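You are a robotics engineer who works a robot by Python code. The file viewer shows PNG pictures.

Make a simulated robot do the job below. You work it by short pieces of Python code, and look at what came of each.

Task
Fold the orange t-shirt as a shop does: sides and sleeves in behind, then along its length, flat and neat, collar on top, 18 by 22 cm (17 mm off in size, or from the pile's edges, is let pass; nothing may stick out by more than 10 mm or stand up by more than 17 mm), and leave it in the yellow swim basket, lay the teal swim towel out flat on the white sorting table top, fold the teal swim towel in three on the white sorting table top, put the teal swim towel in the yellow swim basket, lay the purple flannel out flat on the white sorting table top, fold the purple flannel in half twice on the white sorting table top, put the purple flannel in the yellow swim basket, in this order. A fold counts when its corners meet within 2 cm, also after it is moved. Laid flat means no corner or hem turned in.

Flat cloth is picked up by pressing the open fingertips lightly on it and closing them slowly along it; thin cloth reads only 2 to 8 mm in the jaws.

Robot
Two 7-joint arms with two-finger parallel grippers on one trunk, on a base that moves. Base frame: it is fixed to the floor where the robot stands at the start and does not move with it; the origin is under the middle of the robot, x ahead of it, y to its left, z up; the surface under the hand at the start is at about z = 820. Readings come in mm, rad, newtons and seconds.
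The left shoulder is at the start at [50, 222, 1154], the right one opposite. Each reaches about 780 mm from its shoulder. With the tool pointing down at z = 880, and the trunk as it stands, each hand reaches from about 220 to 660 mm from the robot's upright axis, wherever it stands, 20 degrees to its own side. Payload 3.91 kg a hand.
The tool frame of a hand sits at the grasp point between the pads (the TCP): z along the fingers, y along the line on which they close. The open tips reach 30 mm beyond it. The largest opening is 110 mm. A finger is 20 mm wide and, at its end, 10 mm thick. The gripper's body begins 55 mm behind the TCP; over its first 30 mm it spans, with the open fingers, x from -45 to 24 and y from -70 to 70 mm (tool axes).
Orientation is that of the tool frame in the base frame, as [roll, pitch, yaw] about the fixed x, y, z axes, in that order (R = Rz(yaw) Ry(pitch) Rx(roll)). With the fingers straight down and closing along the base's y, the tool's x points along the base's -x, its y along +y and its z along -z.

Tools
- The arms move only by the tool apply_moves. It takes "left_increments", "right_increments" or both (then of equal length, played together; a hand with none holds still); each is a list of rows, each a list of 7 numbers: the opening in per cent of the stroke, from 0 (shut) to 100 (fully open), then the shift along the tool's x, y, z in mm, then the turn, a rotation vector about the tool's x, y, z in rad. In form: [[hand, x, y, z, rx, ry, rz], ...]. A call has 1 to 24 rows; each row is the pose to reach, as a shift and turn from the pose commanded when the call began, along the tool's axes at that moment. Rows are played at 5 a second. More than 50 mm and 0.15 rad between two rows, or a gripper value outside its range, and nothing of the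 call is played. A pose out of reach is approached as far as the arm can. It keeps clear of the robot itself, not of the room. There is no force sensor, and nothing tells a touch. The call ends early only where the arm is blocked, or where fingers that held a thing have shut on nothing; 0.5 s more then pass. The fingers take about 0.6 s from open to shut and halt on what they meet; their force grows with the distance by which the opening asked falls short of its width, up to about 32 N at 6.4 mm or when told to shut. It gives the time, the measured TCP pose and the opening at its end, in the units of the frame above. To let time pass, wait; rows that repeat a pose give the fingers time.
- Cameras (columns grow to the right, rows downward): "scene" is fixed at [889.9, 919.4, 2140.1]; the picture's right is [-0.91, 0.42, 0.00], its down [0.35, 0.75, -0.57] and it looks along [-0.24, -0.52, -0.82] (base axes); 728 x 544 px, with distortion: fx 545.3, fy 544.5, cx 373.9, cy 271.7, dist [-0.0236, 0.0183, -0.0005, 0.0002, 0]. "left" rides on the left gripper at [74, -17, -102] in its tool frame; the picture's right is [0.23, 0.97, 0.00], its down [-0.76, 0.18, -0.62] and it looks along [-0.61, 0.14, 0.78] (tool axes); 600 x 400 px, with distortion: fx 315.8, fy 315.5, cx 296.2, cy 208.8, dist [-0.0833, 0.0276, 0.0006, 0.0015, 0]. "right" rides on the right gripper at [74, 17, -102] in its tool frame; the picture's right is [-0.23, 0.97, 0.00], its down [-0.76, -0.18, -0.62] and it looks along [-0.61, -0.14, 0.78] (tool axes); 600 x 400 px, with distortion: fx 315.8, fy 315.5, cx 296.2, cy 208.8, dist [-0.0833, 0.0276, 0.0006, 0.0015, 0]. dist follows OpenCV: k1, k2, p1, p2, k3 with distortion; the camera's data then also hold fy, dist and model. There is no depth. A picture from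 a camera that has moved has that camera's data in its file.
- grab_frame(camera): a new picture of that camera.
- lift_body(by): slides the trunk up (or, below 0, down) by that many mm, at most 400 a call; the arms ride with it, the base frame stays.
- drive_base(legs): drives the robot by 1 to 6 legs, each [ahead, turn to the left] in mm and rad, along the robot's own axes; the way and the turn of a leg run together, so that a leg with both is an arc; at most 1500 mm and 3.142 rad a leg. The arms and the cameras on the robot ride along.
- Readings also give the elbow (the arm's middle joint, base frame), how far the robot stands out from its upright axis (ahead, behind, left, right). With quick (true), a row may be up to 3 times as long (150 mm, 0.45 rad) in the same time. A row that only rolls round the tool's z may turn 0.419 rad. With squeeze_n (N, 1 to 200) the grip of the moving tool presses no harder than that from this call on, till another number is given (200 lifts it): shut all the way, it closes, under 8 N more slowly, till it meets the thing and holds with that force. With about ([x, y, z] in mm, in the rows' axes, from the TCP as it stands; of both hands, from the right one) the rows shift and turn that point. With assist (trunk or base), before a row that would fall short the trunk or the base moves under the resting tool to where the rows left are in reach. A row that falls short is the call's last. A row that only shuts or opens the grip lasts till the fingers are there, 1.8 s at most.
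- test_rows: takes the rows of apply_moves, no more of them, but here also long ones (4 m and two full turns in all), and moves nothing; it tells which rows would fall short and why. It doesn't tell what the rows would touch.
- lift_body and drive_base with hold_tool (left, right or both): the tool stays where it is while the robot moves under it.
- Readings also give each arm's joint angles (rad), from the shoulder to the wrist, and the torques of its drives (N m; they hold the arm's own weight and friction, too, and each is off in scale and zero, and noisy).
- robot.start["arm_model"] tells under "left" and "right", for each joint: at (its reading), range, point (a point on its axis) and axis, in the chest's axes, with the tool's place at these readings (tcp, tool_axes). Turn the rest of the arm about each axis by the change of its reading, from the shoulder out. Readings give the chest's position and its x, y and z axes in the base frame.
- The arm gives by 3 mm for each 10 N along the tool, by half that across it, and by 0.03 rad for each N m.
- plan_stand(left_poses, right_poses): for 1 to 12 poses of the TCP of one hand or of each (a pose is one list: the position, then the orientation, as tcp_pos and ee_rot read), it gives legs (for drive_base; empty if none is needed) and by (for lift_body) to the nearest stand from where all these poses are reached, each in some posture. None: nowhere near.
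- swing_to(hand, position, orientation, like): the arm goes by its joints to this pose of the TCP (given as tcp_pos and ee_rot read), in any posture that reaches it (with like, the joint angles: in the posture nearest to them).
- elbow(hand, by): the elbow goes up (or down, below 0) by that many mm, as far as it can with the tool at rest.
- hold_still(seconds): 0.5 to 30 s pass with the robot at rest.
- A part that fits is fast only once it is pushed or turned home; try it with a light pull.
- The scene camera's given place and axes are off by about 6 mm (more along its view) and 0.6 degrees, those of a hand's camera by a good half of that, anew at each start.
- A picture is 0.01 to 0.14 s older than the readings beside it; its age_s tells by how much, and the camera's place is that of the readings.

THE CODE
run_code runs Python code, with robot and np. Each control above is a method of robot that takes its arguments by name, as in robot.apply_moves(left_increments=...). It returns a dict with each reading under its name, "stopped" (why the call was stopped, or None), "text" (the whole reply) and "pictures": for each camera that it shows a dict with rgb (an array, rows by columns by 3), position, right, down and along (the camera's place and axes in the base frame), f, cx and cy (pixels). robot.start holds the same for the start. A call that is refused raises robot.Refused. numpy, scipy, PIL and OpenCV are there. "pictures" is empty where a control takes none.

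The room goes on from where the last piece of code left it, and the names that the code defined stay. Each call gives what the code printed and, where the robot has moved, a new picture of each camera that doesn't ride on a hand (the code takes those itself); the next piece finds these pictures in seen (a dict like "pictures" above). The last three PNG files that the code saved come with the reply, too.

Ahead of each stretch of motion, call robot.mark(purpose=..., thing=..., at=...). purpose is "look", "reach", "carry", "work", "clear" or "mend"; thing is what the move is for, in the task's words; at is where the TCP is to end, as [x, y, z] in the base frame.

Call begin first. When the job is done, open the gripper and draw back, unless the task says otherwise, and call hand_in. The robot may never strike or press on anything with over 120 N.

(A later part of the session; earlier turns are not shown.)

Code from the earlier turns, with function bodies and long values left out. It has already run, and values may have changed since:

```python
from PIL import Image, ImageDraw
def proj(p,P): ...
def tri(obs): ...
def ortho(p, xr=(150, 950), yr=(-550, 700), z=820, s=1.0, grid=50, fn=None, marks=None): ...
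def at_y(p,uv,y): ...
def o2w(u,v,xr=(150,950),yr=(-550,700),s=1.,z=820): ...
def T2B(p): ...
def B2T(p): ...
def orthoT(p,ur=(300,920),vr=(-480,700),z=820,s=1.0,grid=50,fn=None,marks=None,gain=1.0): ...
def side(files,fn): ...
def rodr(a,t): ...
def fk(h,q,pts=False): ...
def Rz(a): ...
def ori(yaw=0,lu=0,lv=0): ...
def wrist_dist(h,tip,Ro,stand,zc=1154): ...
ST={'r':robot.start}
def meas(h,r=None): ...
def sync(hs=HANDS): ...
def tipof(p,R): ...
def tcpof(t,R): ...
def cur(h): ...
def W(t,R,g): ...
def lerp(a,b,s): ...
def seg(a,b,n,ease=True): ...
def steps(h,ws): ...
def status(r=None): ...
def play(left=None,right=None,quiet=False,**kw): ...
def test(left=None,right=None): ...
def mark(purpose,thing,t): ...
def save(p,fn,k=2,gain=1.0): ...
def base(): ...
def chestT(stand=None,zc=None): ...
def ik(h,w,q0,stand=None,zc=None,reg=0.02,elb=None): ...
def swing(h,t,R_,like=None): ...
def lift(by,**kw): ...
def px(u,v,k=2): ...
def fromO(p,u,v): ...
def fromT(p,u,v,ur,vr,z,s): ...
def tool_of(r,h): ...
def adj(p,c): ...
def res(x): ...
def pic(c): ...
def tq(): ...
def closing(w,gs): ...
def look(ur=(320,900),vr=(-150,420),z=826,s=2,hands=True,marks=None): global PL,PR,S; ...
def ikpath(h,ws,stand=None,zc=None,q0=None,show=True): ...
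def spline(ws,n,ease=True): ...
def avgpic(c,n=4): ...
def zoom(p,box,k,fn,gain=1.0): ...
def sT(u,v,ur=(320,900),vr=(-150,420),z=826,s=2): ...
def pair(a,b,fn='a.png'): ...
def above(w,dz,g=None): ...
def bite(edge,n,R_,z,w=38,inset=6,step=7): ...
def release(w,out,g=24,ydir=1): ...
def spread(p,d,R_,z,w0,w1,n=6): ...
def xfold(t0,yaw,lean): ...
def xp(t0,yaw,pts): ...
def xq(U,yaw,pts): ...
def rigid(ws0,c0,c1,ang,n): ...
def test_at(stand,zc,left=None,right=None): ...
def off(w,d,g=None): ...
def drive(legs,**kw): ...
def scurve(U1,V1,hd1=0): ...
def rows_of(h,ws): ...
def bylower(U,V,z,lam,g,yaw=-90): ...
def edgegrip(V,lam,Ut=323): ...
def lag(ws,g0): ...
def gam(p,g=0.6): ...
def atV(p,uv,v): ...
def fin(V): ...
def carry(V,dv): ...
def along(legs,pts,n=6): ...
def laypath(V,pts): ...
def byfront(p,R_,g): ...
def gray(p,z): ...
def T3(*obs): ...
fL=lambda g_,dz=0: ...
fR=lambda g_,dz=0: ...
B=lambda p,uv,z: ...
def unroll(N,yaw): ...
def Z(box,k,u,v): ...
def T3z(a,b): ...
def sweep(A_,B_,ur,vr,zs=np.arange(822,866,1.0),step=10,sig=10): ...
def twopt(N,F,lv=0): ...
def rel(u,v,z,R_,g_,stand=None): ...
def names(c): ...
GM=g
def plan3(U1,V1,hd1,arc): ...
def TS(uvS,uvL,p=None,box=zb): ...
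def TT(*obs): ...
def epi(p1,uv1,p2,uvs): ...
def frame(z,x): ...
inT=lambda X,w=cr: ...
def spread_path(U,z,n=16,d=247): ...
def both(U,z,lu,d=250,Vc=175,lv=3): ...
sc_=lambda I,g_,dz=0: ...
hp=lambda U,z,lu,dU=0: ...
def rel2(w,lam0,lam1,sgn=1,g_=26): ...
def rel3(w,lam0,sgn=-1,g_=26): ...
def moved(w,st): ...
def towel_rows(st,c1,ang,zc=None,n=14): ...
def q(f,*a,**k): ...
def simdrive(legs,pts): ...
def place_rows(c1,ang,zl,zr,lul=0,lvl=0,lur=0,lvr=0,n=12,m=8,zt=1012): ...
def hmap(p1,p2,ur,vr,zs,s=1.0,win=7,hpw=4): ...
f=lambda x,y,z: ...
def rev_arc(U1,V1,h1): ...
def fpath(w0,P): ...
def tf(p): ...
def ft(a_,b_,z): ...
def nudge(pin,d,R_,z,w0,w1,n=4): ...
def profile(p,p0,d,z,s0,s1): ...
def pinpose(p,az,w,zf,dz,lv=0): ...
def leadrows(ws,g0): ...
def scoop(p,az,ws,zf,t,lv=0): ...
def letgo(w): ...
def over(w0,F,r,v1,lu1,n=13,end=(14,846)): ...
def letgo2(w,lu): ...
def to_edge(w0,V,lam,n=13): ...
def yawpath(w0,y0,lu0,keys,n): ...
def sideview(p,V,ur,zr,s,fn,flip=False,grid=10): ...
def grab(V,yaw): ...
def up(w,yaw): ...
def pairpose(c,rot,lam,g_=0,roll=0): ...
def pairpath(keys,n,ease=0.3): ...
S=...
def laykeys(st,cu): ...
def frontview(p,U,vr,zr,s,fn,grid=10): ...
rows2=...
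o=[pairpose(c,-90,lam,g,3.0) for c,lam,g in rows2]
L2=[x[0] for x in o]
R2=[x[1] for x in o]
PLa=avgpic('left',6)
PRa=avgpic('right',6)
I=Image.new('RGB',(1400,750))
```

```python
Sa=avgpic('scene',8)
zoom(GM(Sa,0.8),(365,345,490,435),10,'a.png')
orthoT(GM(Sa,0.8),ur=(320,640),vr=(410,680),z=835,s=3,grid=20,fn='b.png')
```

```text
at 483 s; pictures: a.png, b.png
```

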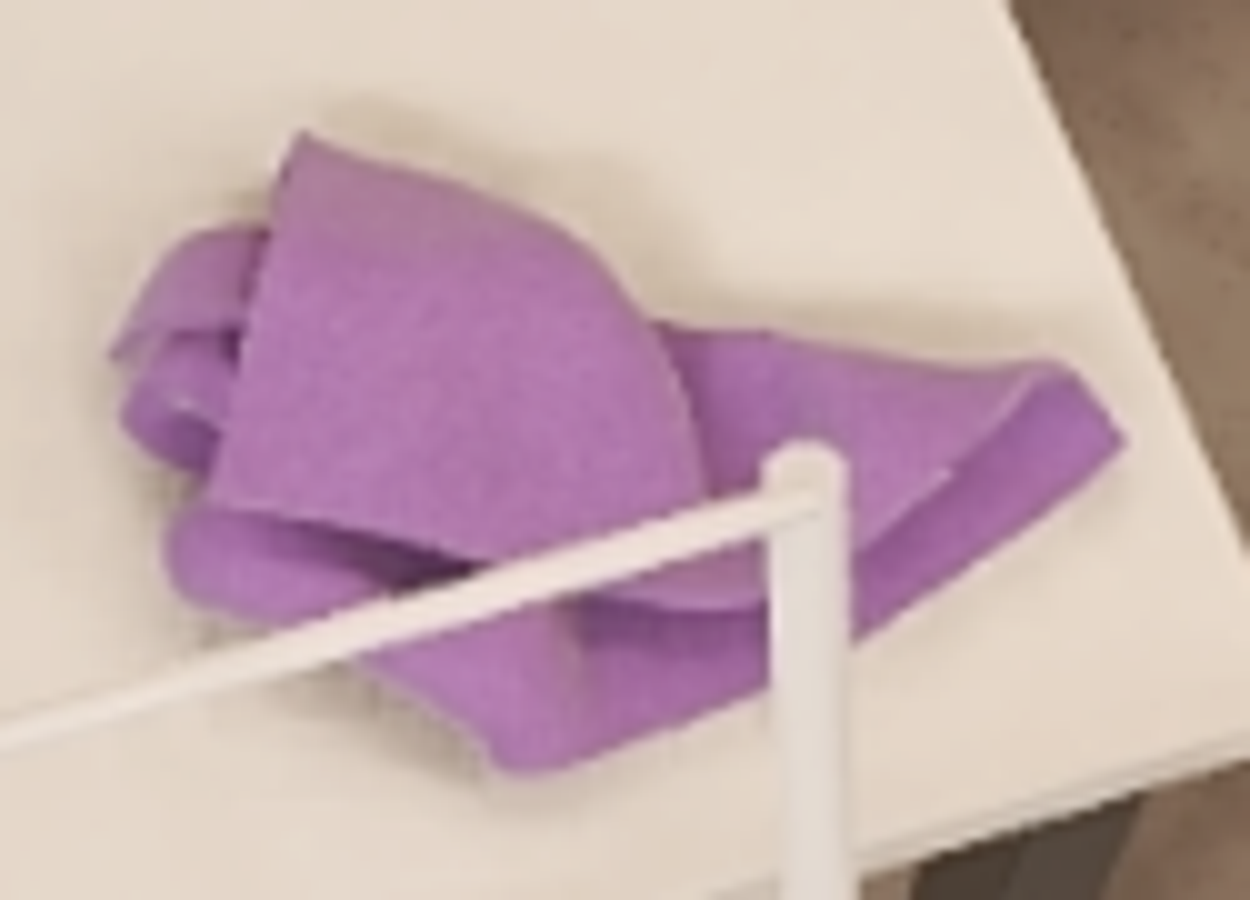

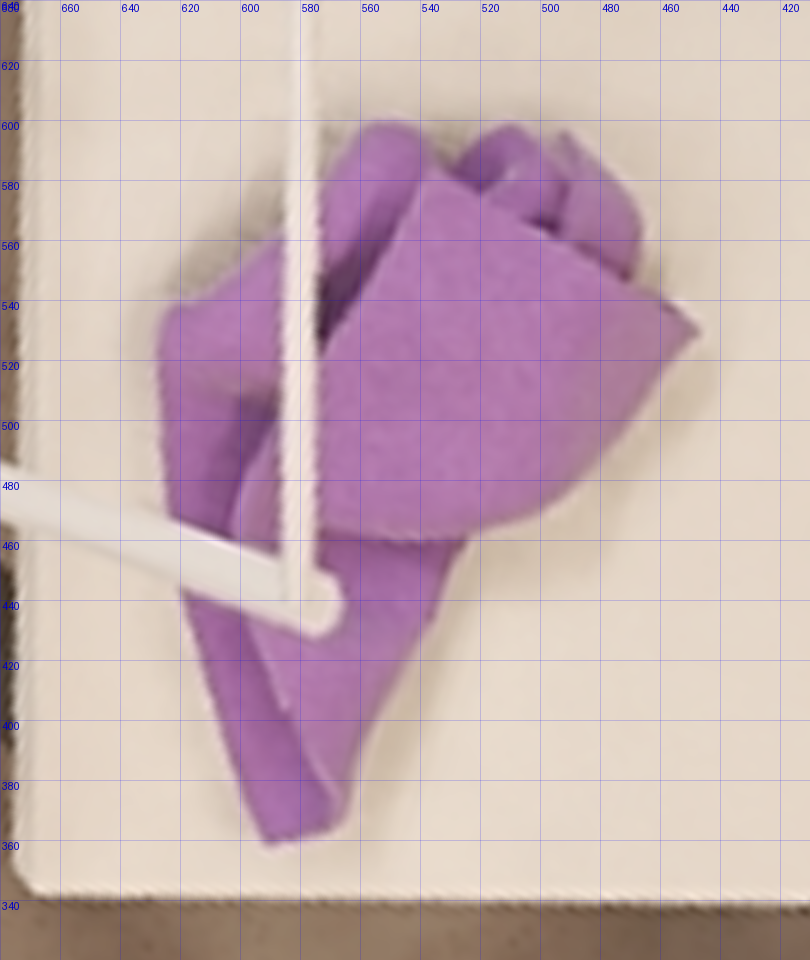

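```python
st1=(100,400,20)
Lt=rel(302,113,1005,ori(-50),70); Rt_=rel(385,-200,1005,ori(10),70)
print(Lt[0],Rt_[0])
a=cur('left'); b=cur('right'); h=base()[2]
Ll=spline([a,W([690,-170,1000],ori(-150,0,5),35),W([590,-105,1010],ori(-108),55),Lt],16)
Rr=spline([b,W([494,-300,1000],ori(-2,0,6),45),Rt_],16)
print(steps('left',Ll),steps('right',Rr))
r=test(Ll,Rr)
if 'every row' in r['text'] and steps('left',Ll)[1]<0.15:
    mark('clear','teal swim towel',Lt[0])
    r=play(Ll,Rr)
    look(ur=(320,900),vr=(-480,100),z=900,s=1.6)
    save(S,'a.png')
```

```text
[ 500.49197812  -86.56849945 1005.        ] [ 495.26414507 -410.34414671 1005.        ]
(np.float64(25.941773197119435), 0.1576937188494755) (np.float64(14.98743625001355), 0.021784104518571695)
every row is in reach
at 483 s; pictures: scene
```

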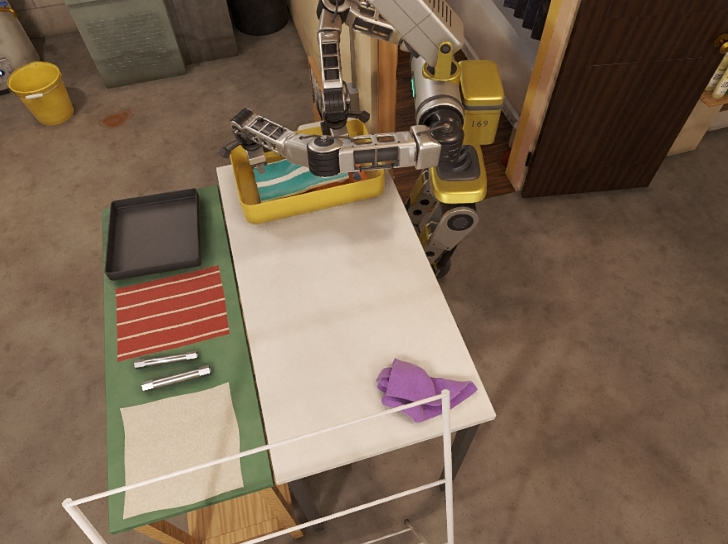

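```python
Rt_=rel(382,-188,1005,ori(10),70)
Ll=spline([a,W([690,-170,1000],ori(-150,0,5),35),W([590,-105,1010],ori(-108),55),Lt],18)
Rr=spline([b,W([494,-300,1000],ori(-2,0,6),45),Rt_],16)
print(steps('left',Ll),steps('right',Rr))
mark('clear','teal swim towel',Lt[0])
r=play(Ll,Rr)
look(ur=(320,900),vr=(-480,100),z=900,s=1.6)
save(S,'a.png')
```

```text
(np.float64(23.077214376944116), 0.13815572596021533) (np.float64(13.960106926271893), 0.020665728735140883)
left tip [ 500.9  -86.3 1005.2] err [0.4 0.3 0.2] rot err 0.003 w 69.6 q [ 2.14  0.62 -2.05  2.31  1.84 -1.19  0.66] elbow [ 544.  180. 1328.]
right tip [ 495.2 -397.6 1004.4] err [-0.4  0.4 -0.6] rot err 0.004 w 68.5 q [ 2.03  0.85 -2.03  2.08 -1.36  1.34 -2.18] elbow [ 295. -596. 1285.]
t 487.5 chest [ 182. -113. 1200.] stopped None
at 487 s; pictures: scene, b.png, c.png, a.png
```

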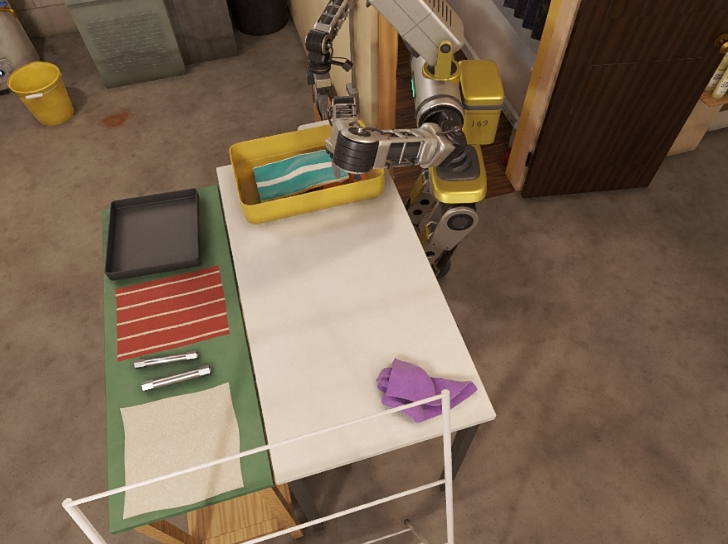

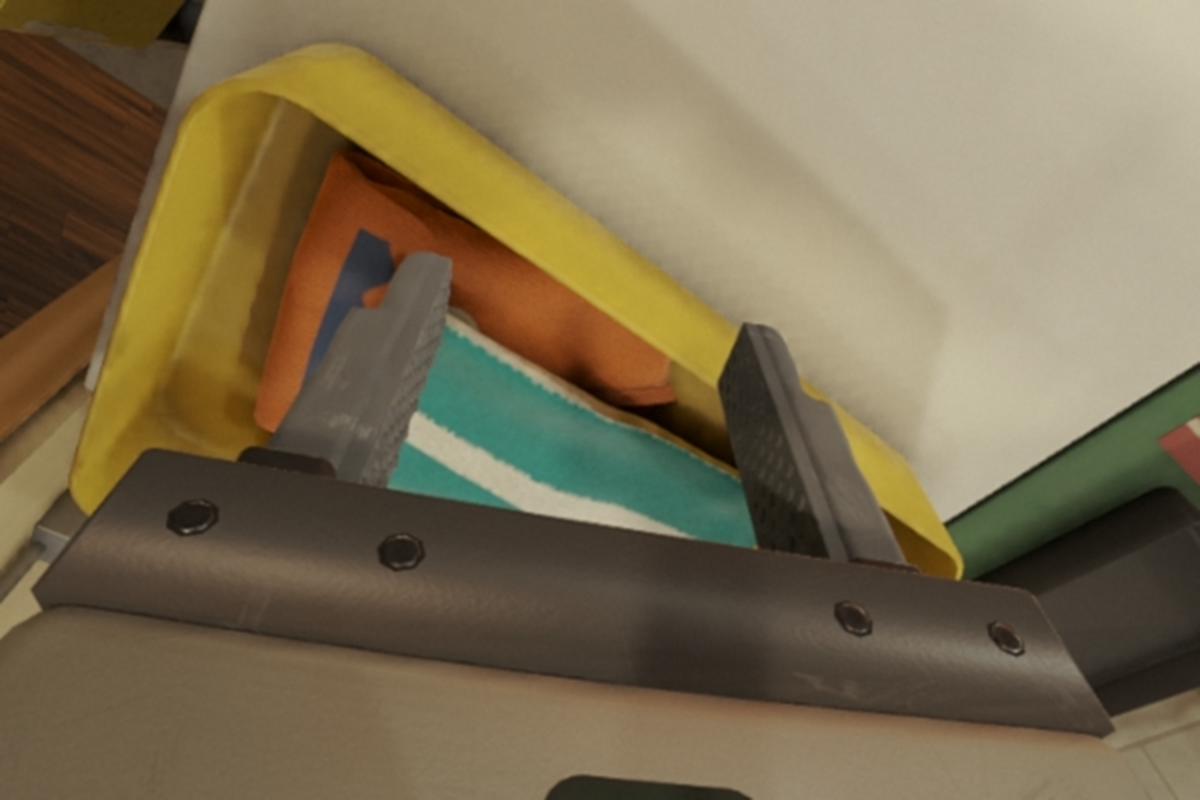

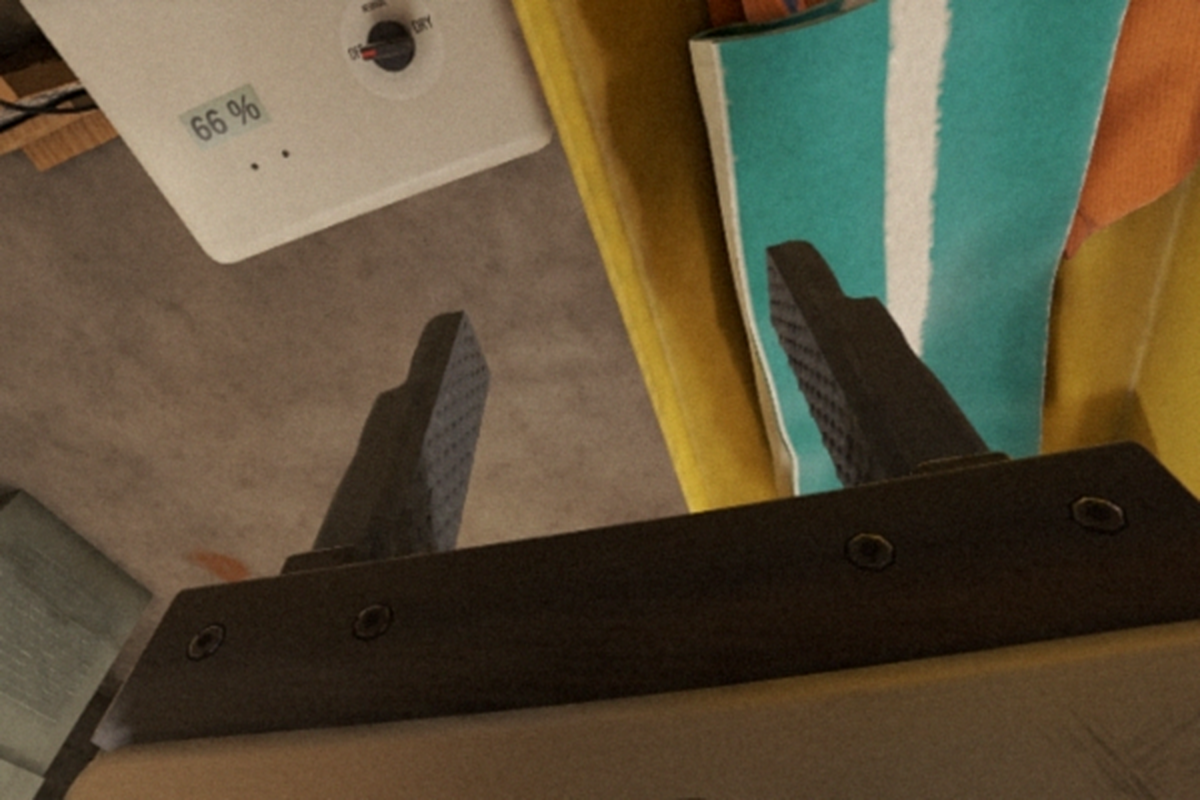

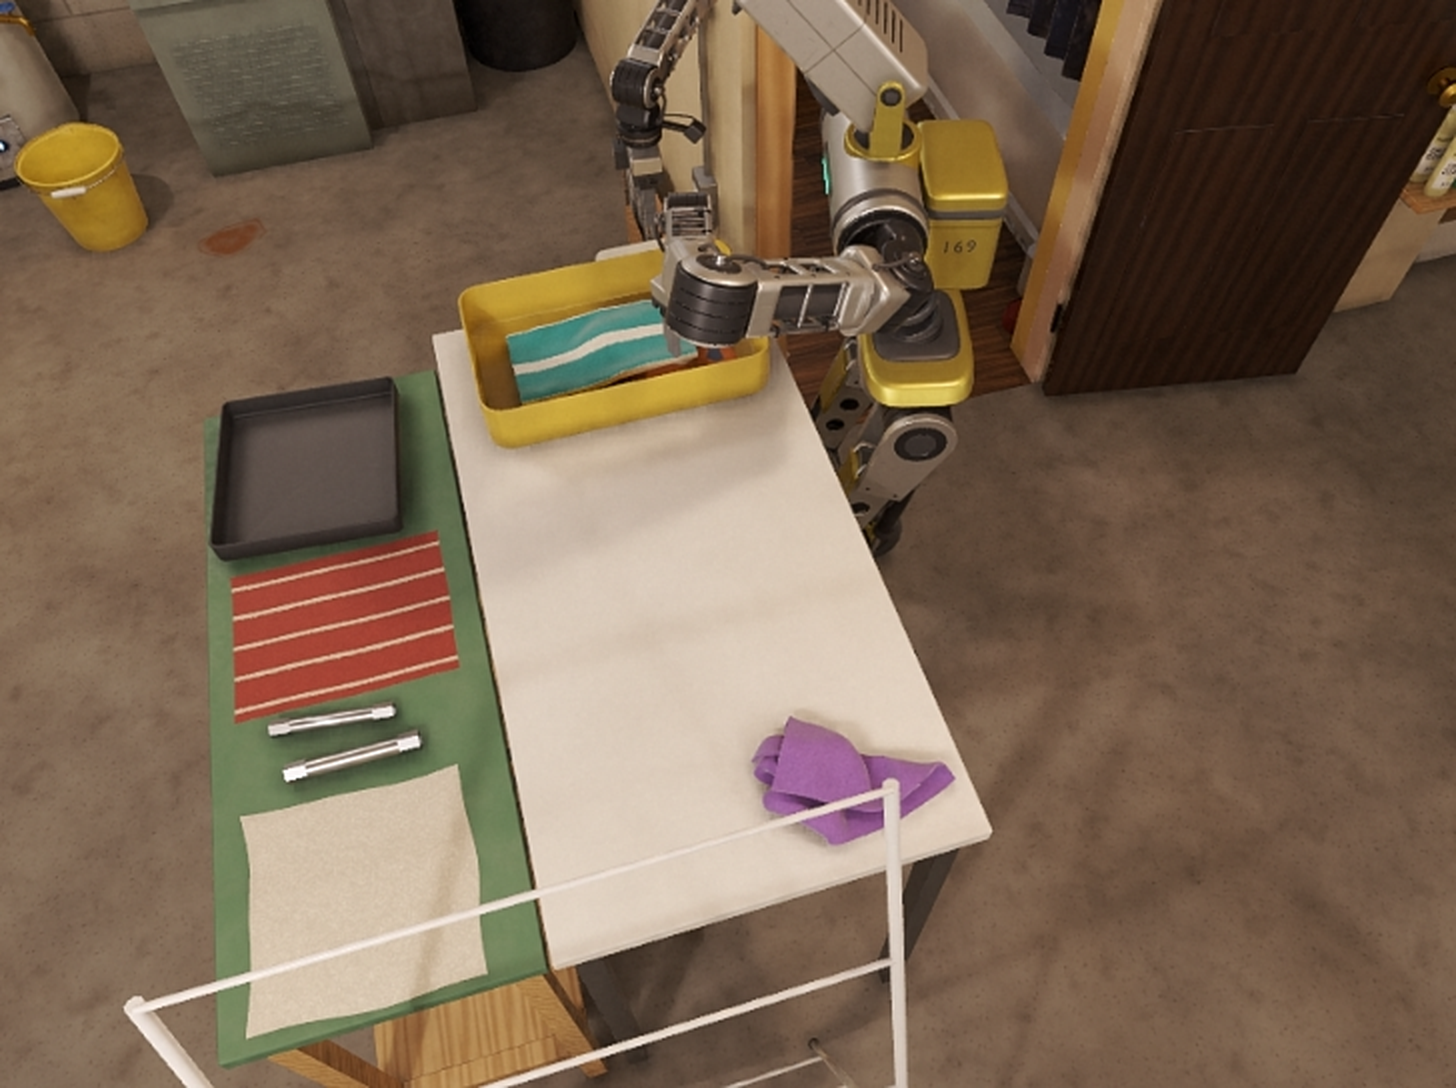

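```python
PLa=avgpic('left',5); PRa=avgpic('right',5)
orthoT(GM(PLa,0.6),ur=(380,700),vr=(-400,-100),z=838,s=3,grid=20,fn='a.png')
orthoT(GM(PRa,0.6),ur=(440,780),vr=(-420,-120),z=842,s=3,grid=20,fn='b.png')
zoom(GM(PLa,0.55),(120,60,360,230),5,'c.png')
print(ST['r']['right_joint torques'] if 'right_joint torques' in ST['r'] else list(ST['r'].keys()))
```

```text
[14.51, -2.06, 6.97, -1.47, -0.12, 0.15, -0.03]
at 487 s; pictures: a.png, b.png, c.png
```

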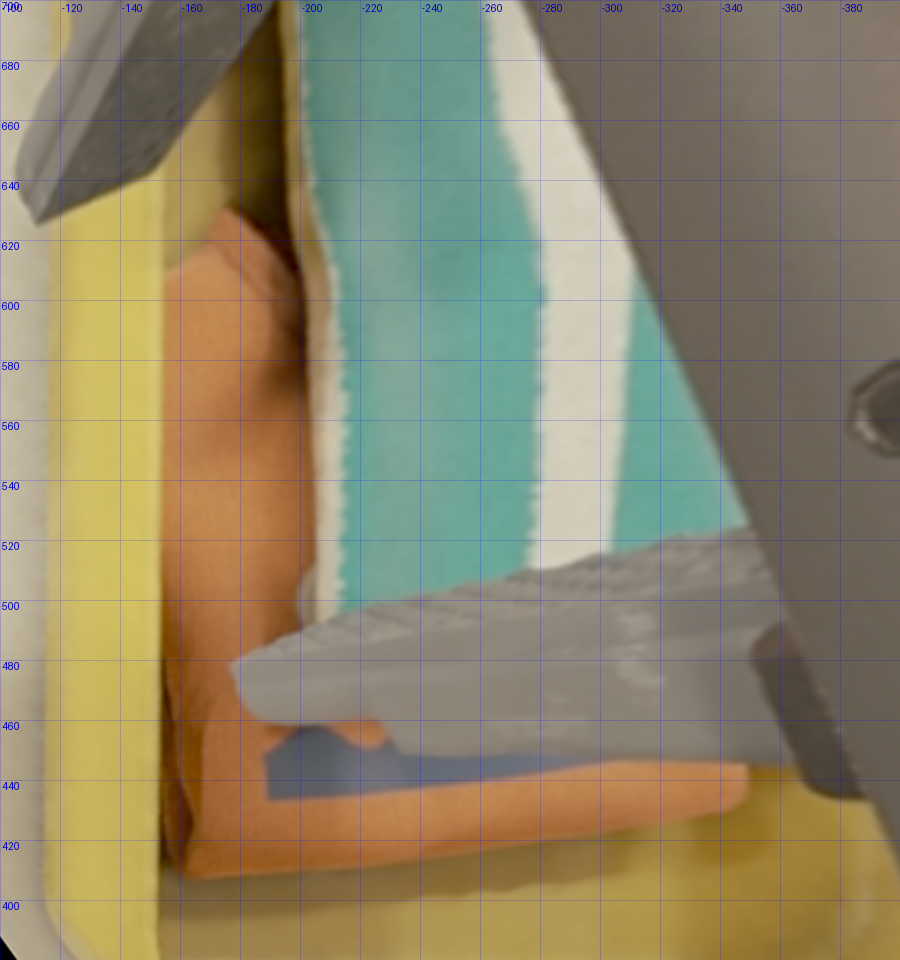

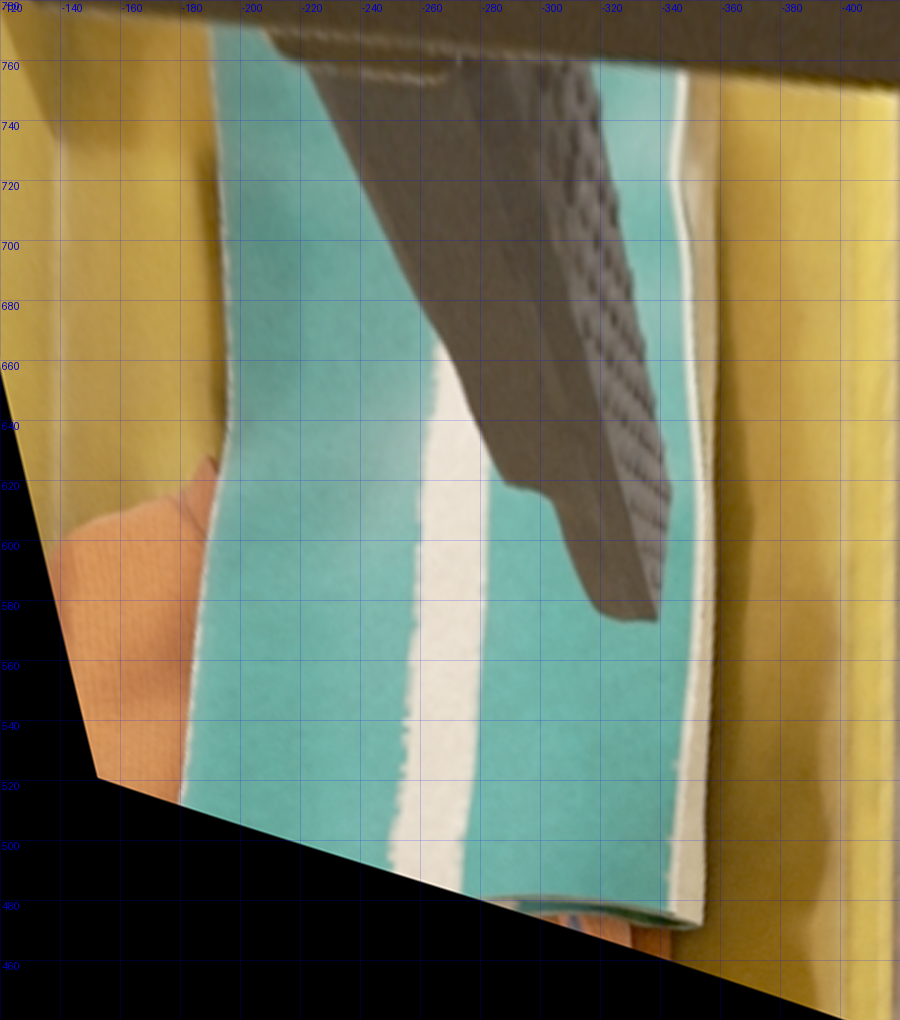

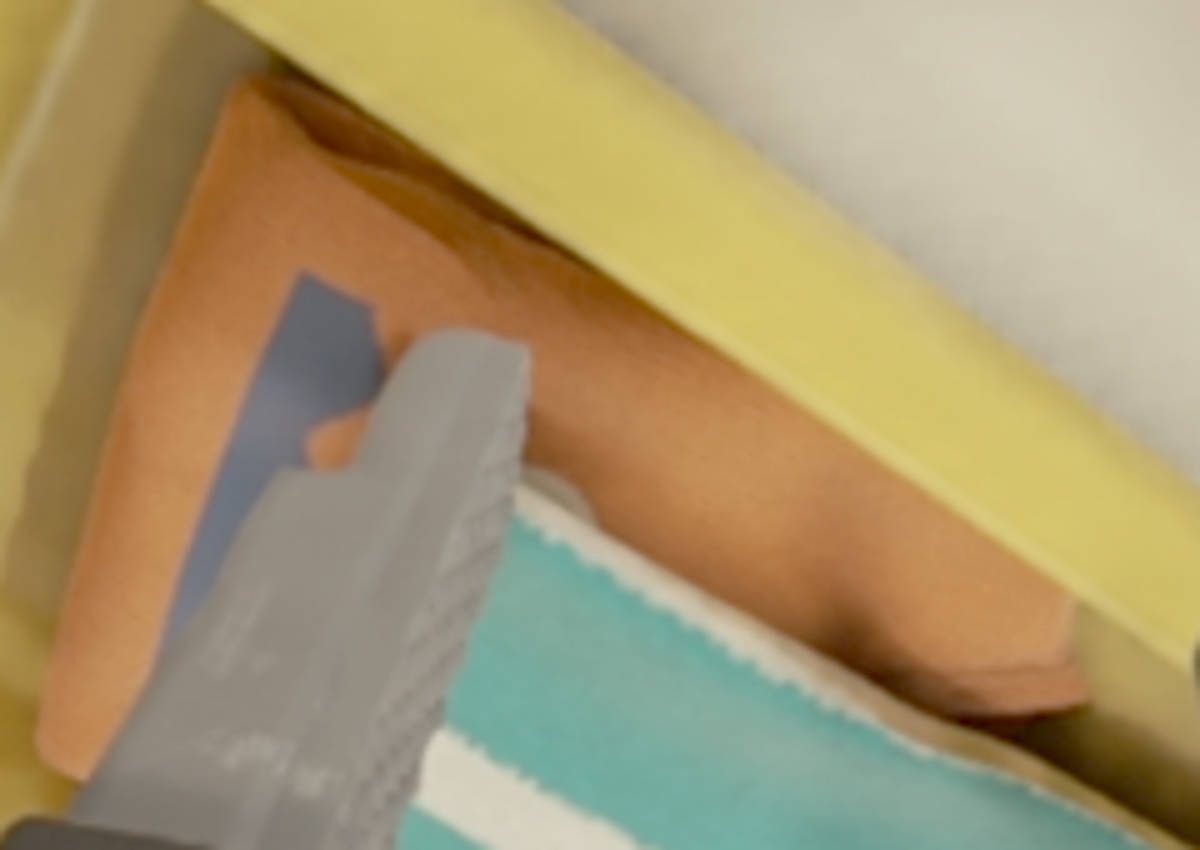

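```python
legs=plan3(100,400,20,70); print(np.round(legs,2))
o=simdrive(legs,[(302,113),(382,-188),(272,381),(243,-433),(0,0)])
for i in range(0,len(o),12): print(o[i].round().tolist())
print(o[-1].round().tolist())
print({k:v for k,v in ST['r'].items() if 'stand' in k or 'out' in k})
```

```text
[[-380.4     0.  ]
 [   0.      1.85]
 [ 532.76   -1.22]]
[[491.0, -84.0], [486.0, -395.0], [535.0, 182.0], [286.0, -593.0], [170.0, -111.0]]
[[382.0, -53.0], [377.0, -364.0], [426.0, 213.0], [176.0, -562.0], [60.0, -80.0]]
[[272.0, -22.0], [267.0, -333.0], [316.0, 244.0], [66.0, -531.0], [-50.0, -49.0]]
[[162.0, 9.0], [157.0, -302.0], [206.0, 275.0], [-43.0, -500.0], [-159.0, -18.0]]
[[96.0, 144.0], [218.0, -143.0], [29.0, 405.0], [114.0, -405.0], [-187.0, -10.0]]
[[-27.0, 270.0], [227.0, 90.0], [-221.0, 457.0], [277.0, -187.0], [-187.0, -10.0]]
[[-198.0, 312.0], [113.0, 293.0], [-462.0, 369.0], [301.0, 83.0], [-187.0, -10.0]]
[[-248.0, 372.0], [62.0, 406.0], [-517.0, 383.0], [283.0, 231.0], [-182.0, 57.0]]
[[-78.0, 525.0], [223.0, 445.0], [-325.0, 632.0], [367.0, 203.0], [-129.0, 207.0]]
[[136.0, 607.0], [388.0, 424.0], [-57.0, 795.0], [435.0, 146.0], [-27.0, 328.0]]
[[345.0, 609.0], [523.0, 354.0], [225.0, 851.0], [476.0, 76.0], [100.0, 400.0]]
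{"left joints allow a turn about the tool's z of": [3.665, -2.618], "right joints allow a turn about the tool's z of": [5.236, -0.698], 'stands out': [430.0, 290.0, 450.0, 500.0]}
at 487 s; pictures: none, as the robot has not moved
```

```python
I=Image.fromarray(S['rgb']).resize((1456,1088),Image.LANCZOS); d=ImageDraw.Draw(I)
o=simdrive(legs,[(272,450),(243,-500),(-290,200),(-290,-200),(0,0)])
for k,col in enumerate(['red','blue','yellow','cyan','white']):
    P=np.c_[o[:,k],np.zeros(len(o))]; uv=proj(S,T2B(P))*2
    d.line([tuple(x) for x in uv],fill=col,width=2)
I.save('a.png')
```

```text
at 487 s; pictures: a.png
```

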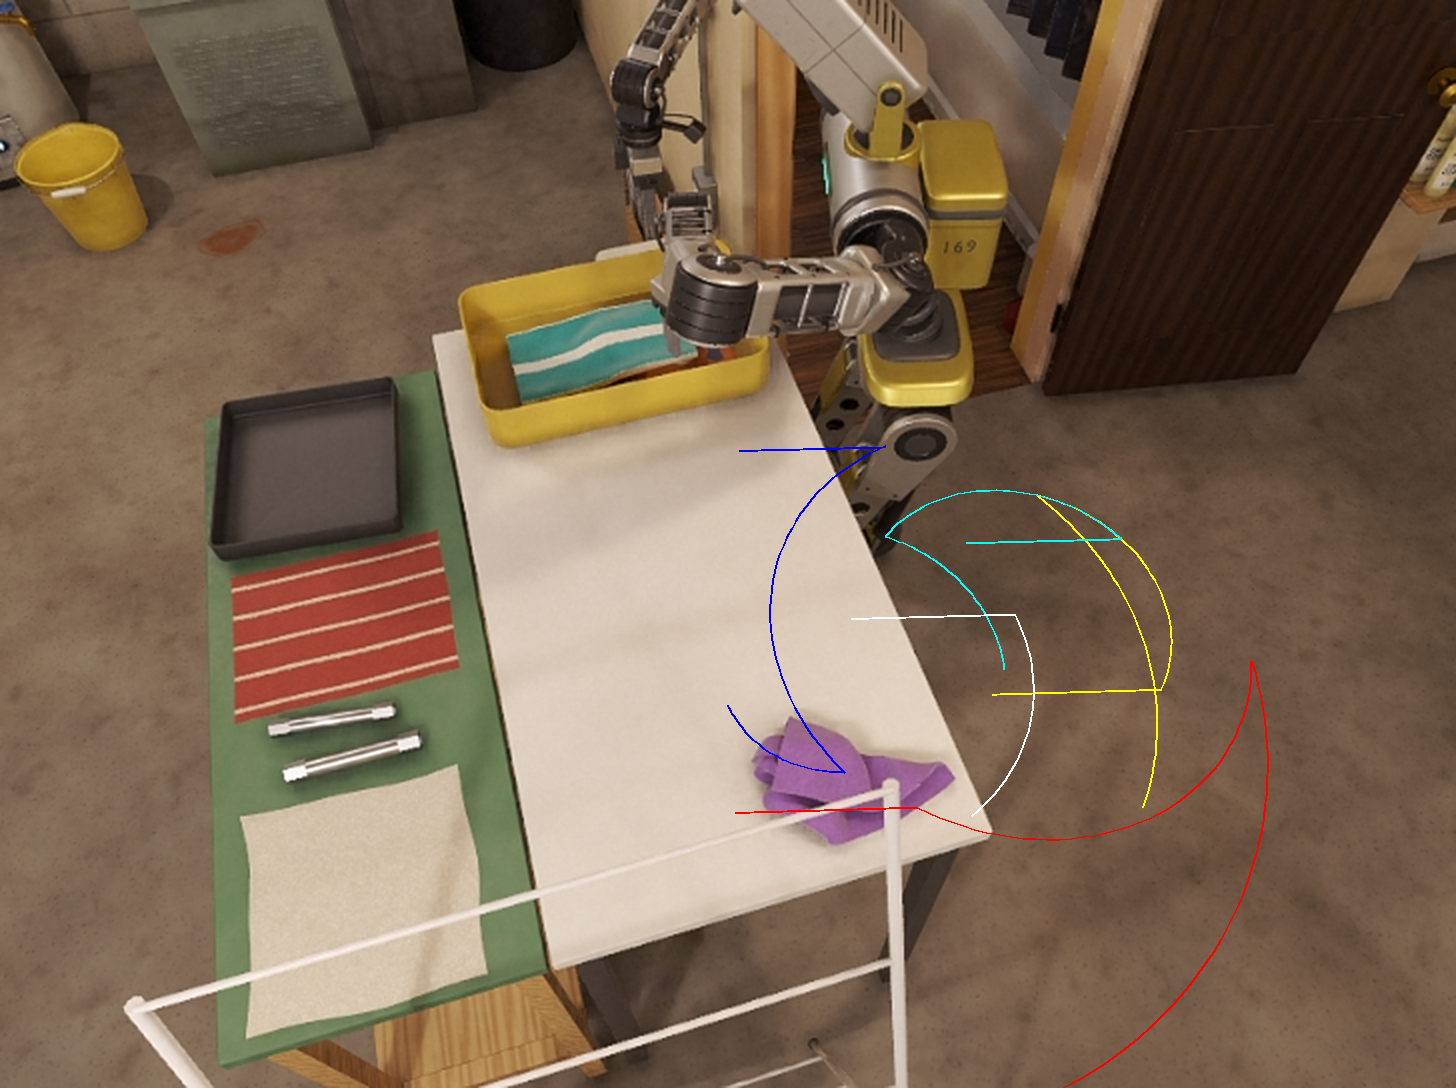

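```python
mark('reach','purple flannel',[345,609,1005])
r=drive(legs)
status()
look(ur=(320,640),vr=(410,680),z=835,s=3)
save(S,'a.png')
```

```text
base [107.8 392.8  19.5] None
left tip [ 353.9  603.3 1004.8] err [0. 0. 0.] rot err 0.0 w 69.6 q [ 2.14  0.62 -2.05  2.31  1.84 -1.19  0.66] elbow [ 236.  846. 1328.]
right tip [ 529.   346.5 1004.7] err [0. 0. 0.] rot err 0.0 w 68.5 q [ 2.03  0.86 -2.02  2.08 -1.36  1.34 -2.18] elbow [ 482.   68. 1285.]
t 497.4 chest [ 109.  398. 1200.] stopped None
at 497 s; pictures: scene, b.png, c.png, a.png
```

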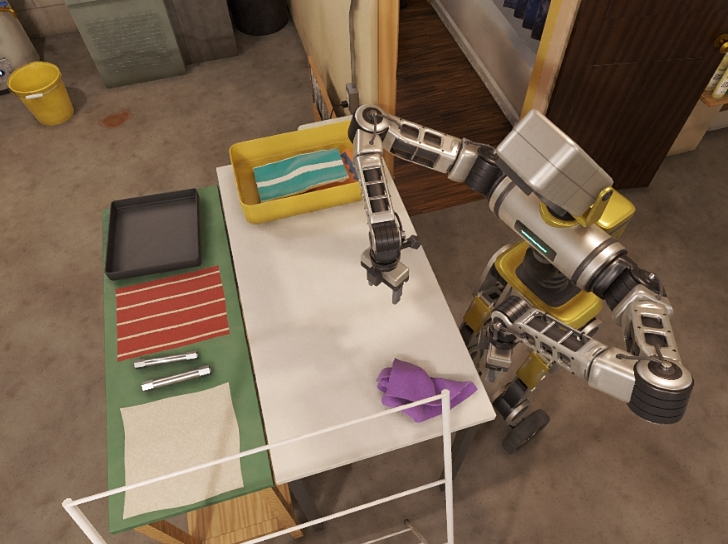

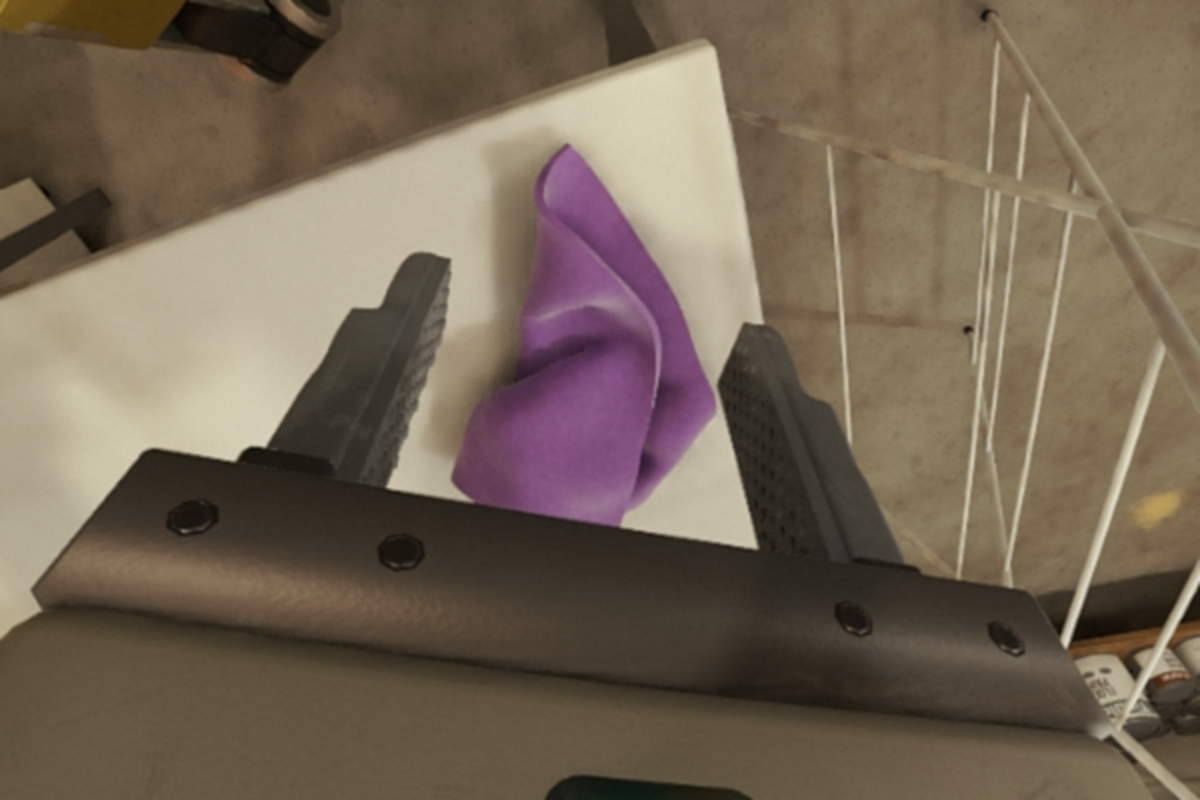

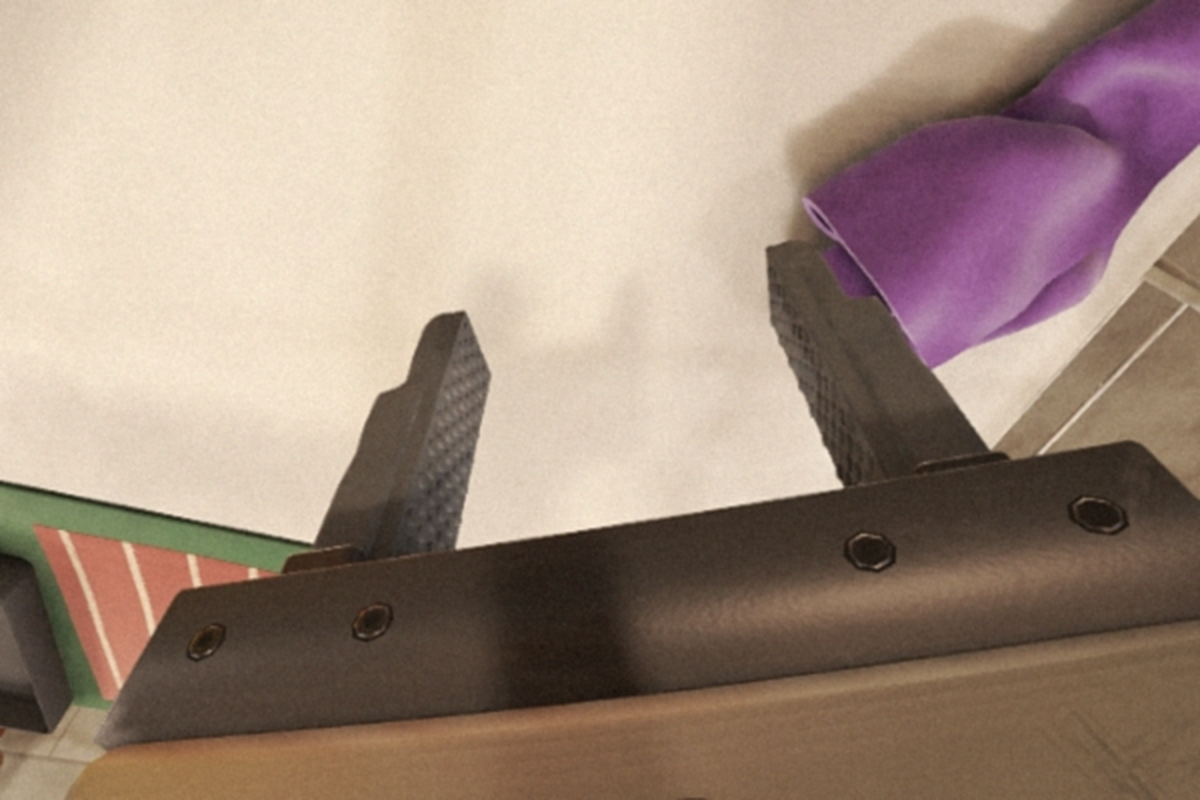

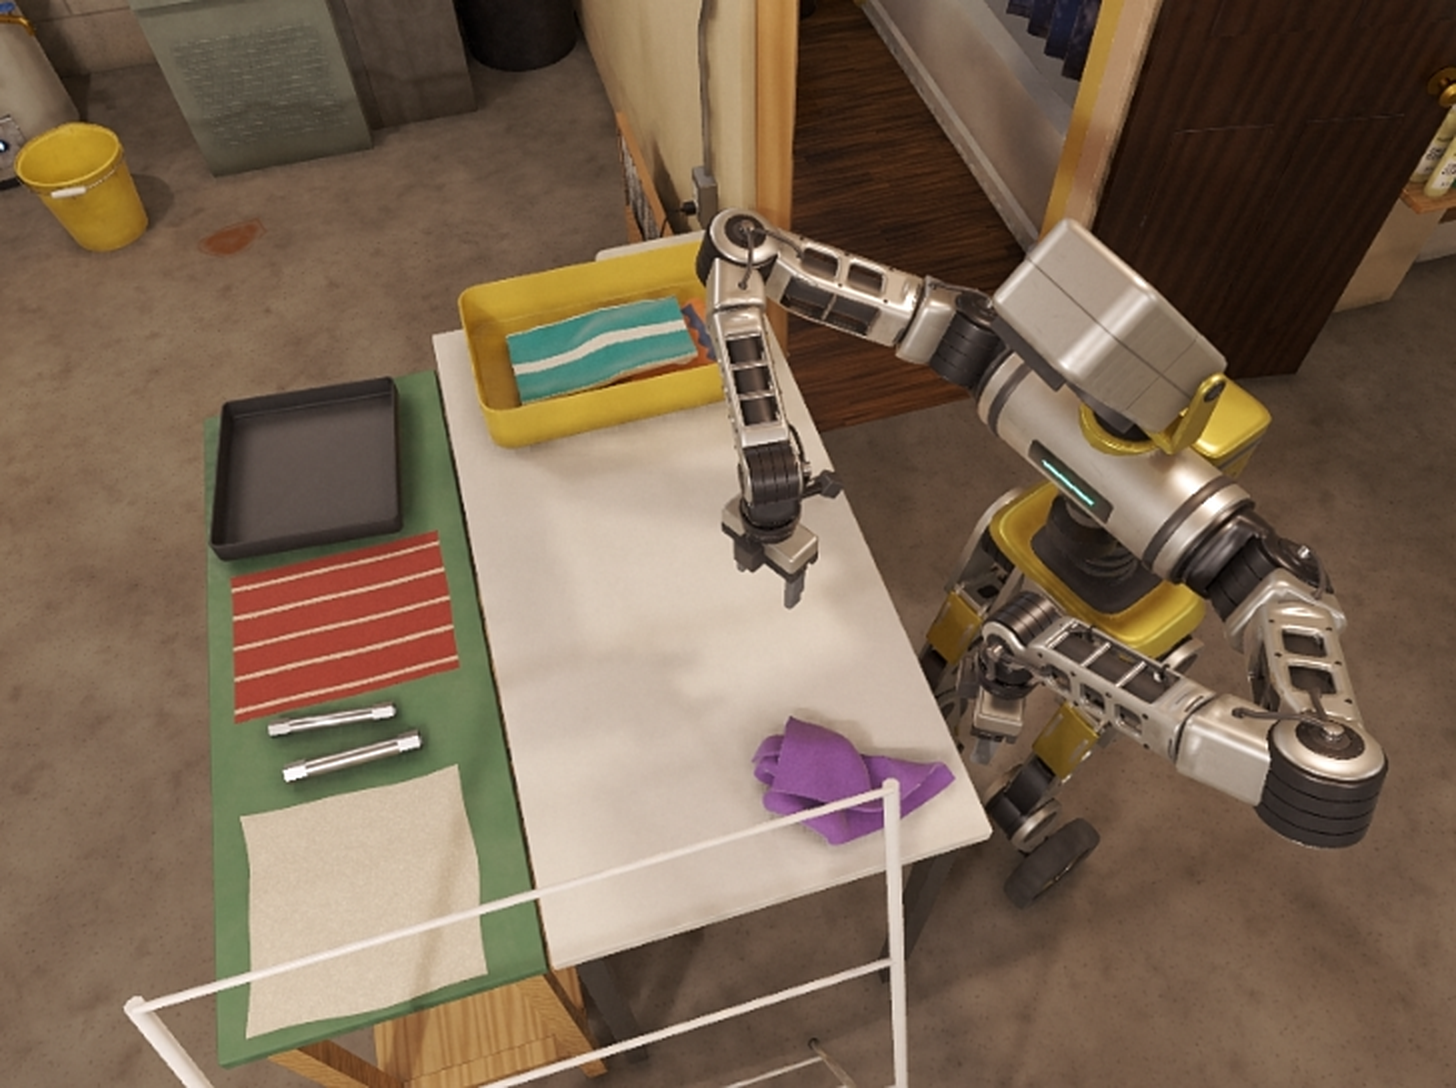

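```python
PLa=avgpic('left',6); PRa=avgpic('right',6); Sa=avgpic('scene',6)
FL0,FR0,FS0=PLa,PRa,Sa
zoom(GM(PLa,0.75),(215,60,375,270),6,'b.png')
zoom(GM(PRa,0.75),(390,0,600,200),6,'c.png')
print('A',T3((PLa,(568,144)),(Sa,(955,778))))
print('c2',T3((PRa,(932,368)),(Sa,(772,790))))
print('c1',T3((PRa,(804,199)),(Sa,(790.5,716)),(PLa,(452,480))))
```

```text
A (array([355.5, 589.8, 827.3]), array([0.9, 0.9]))
c2 (array([586.9, 547.4, 862.4]), array([0.1, 0.1]))
c1 (array([530.8, 448.7, 838.5]), array([1.4, 1.5, 1.3]))
at 497 s; pictures: b.png, c.png
```

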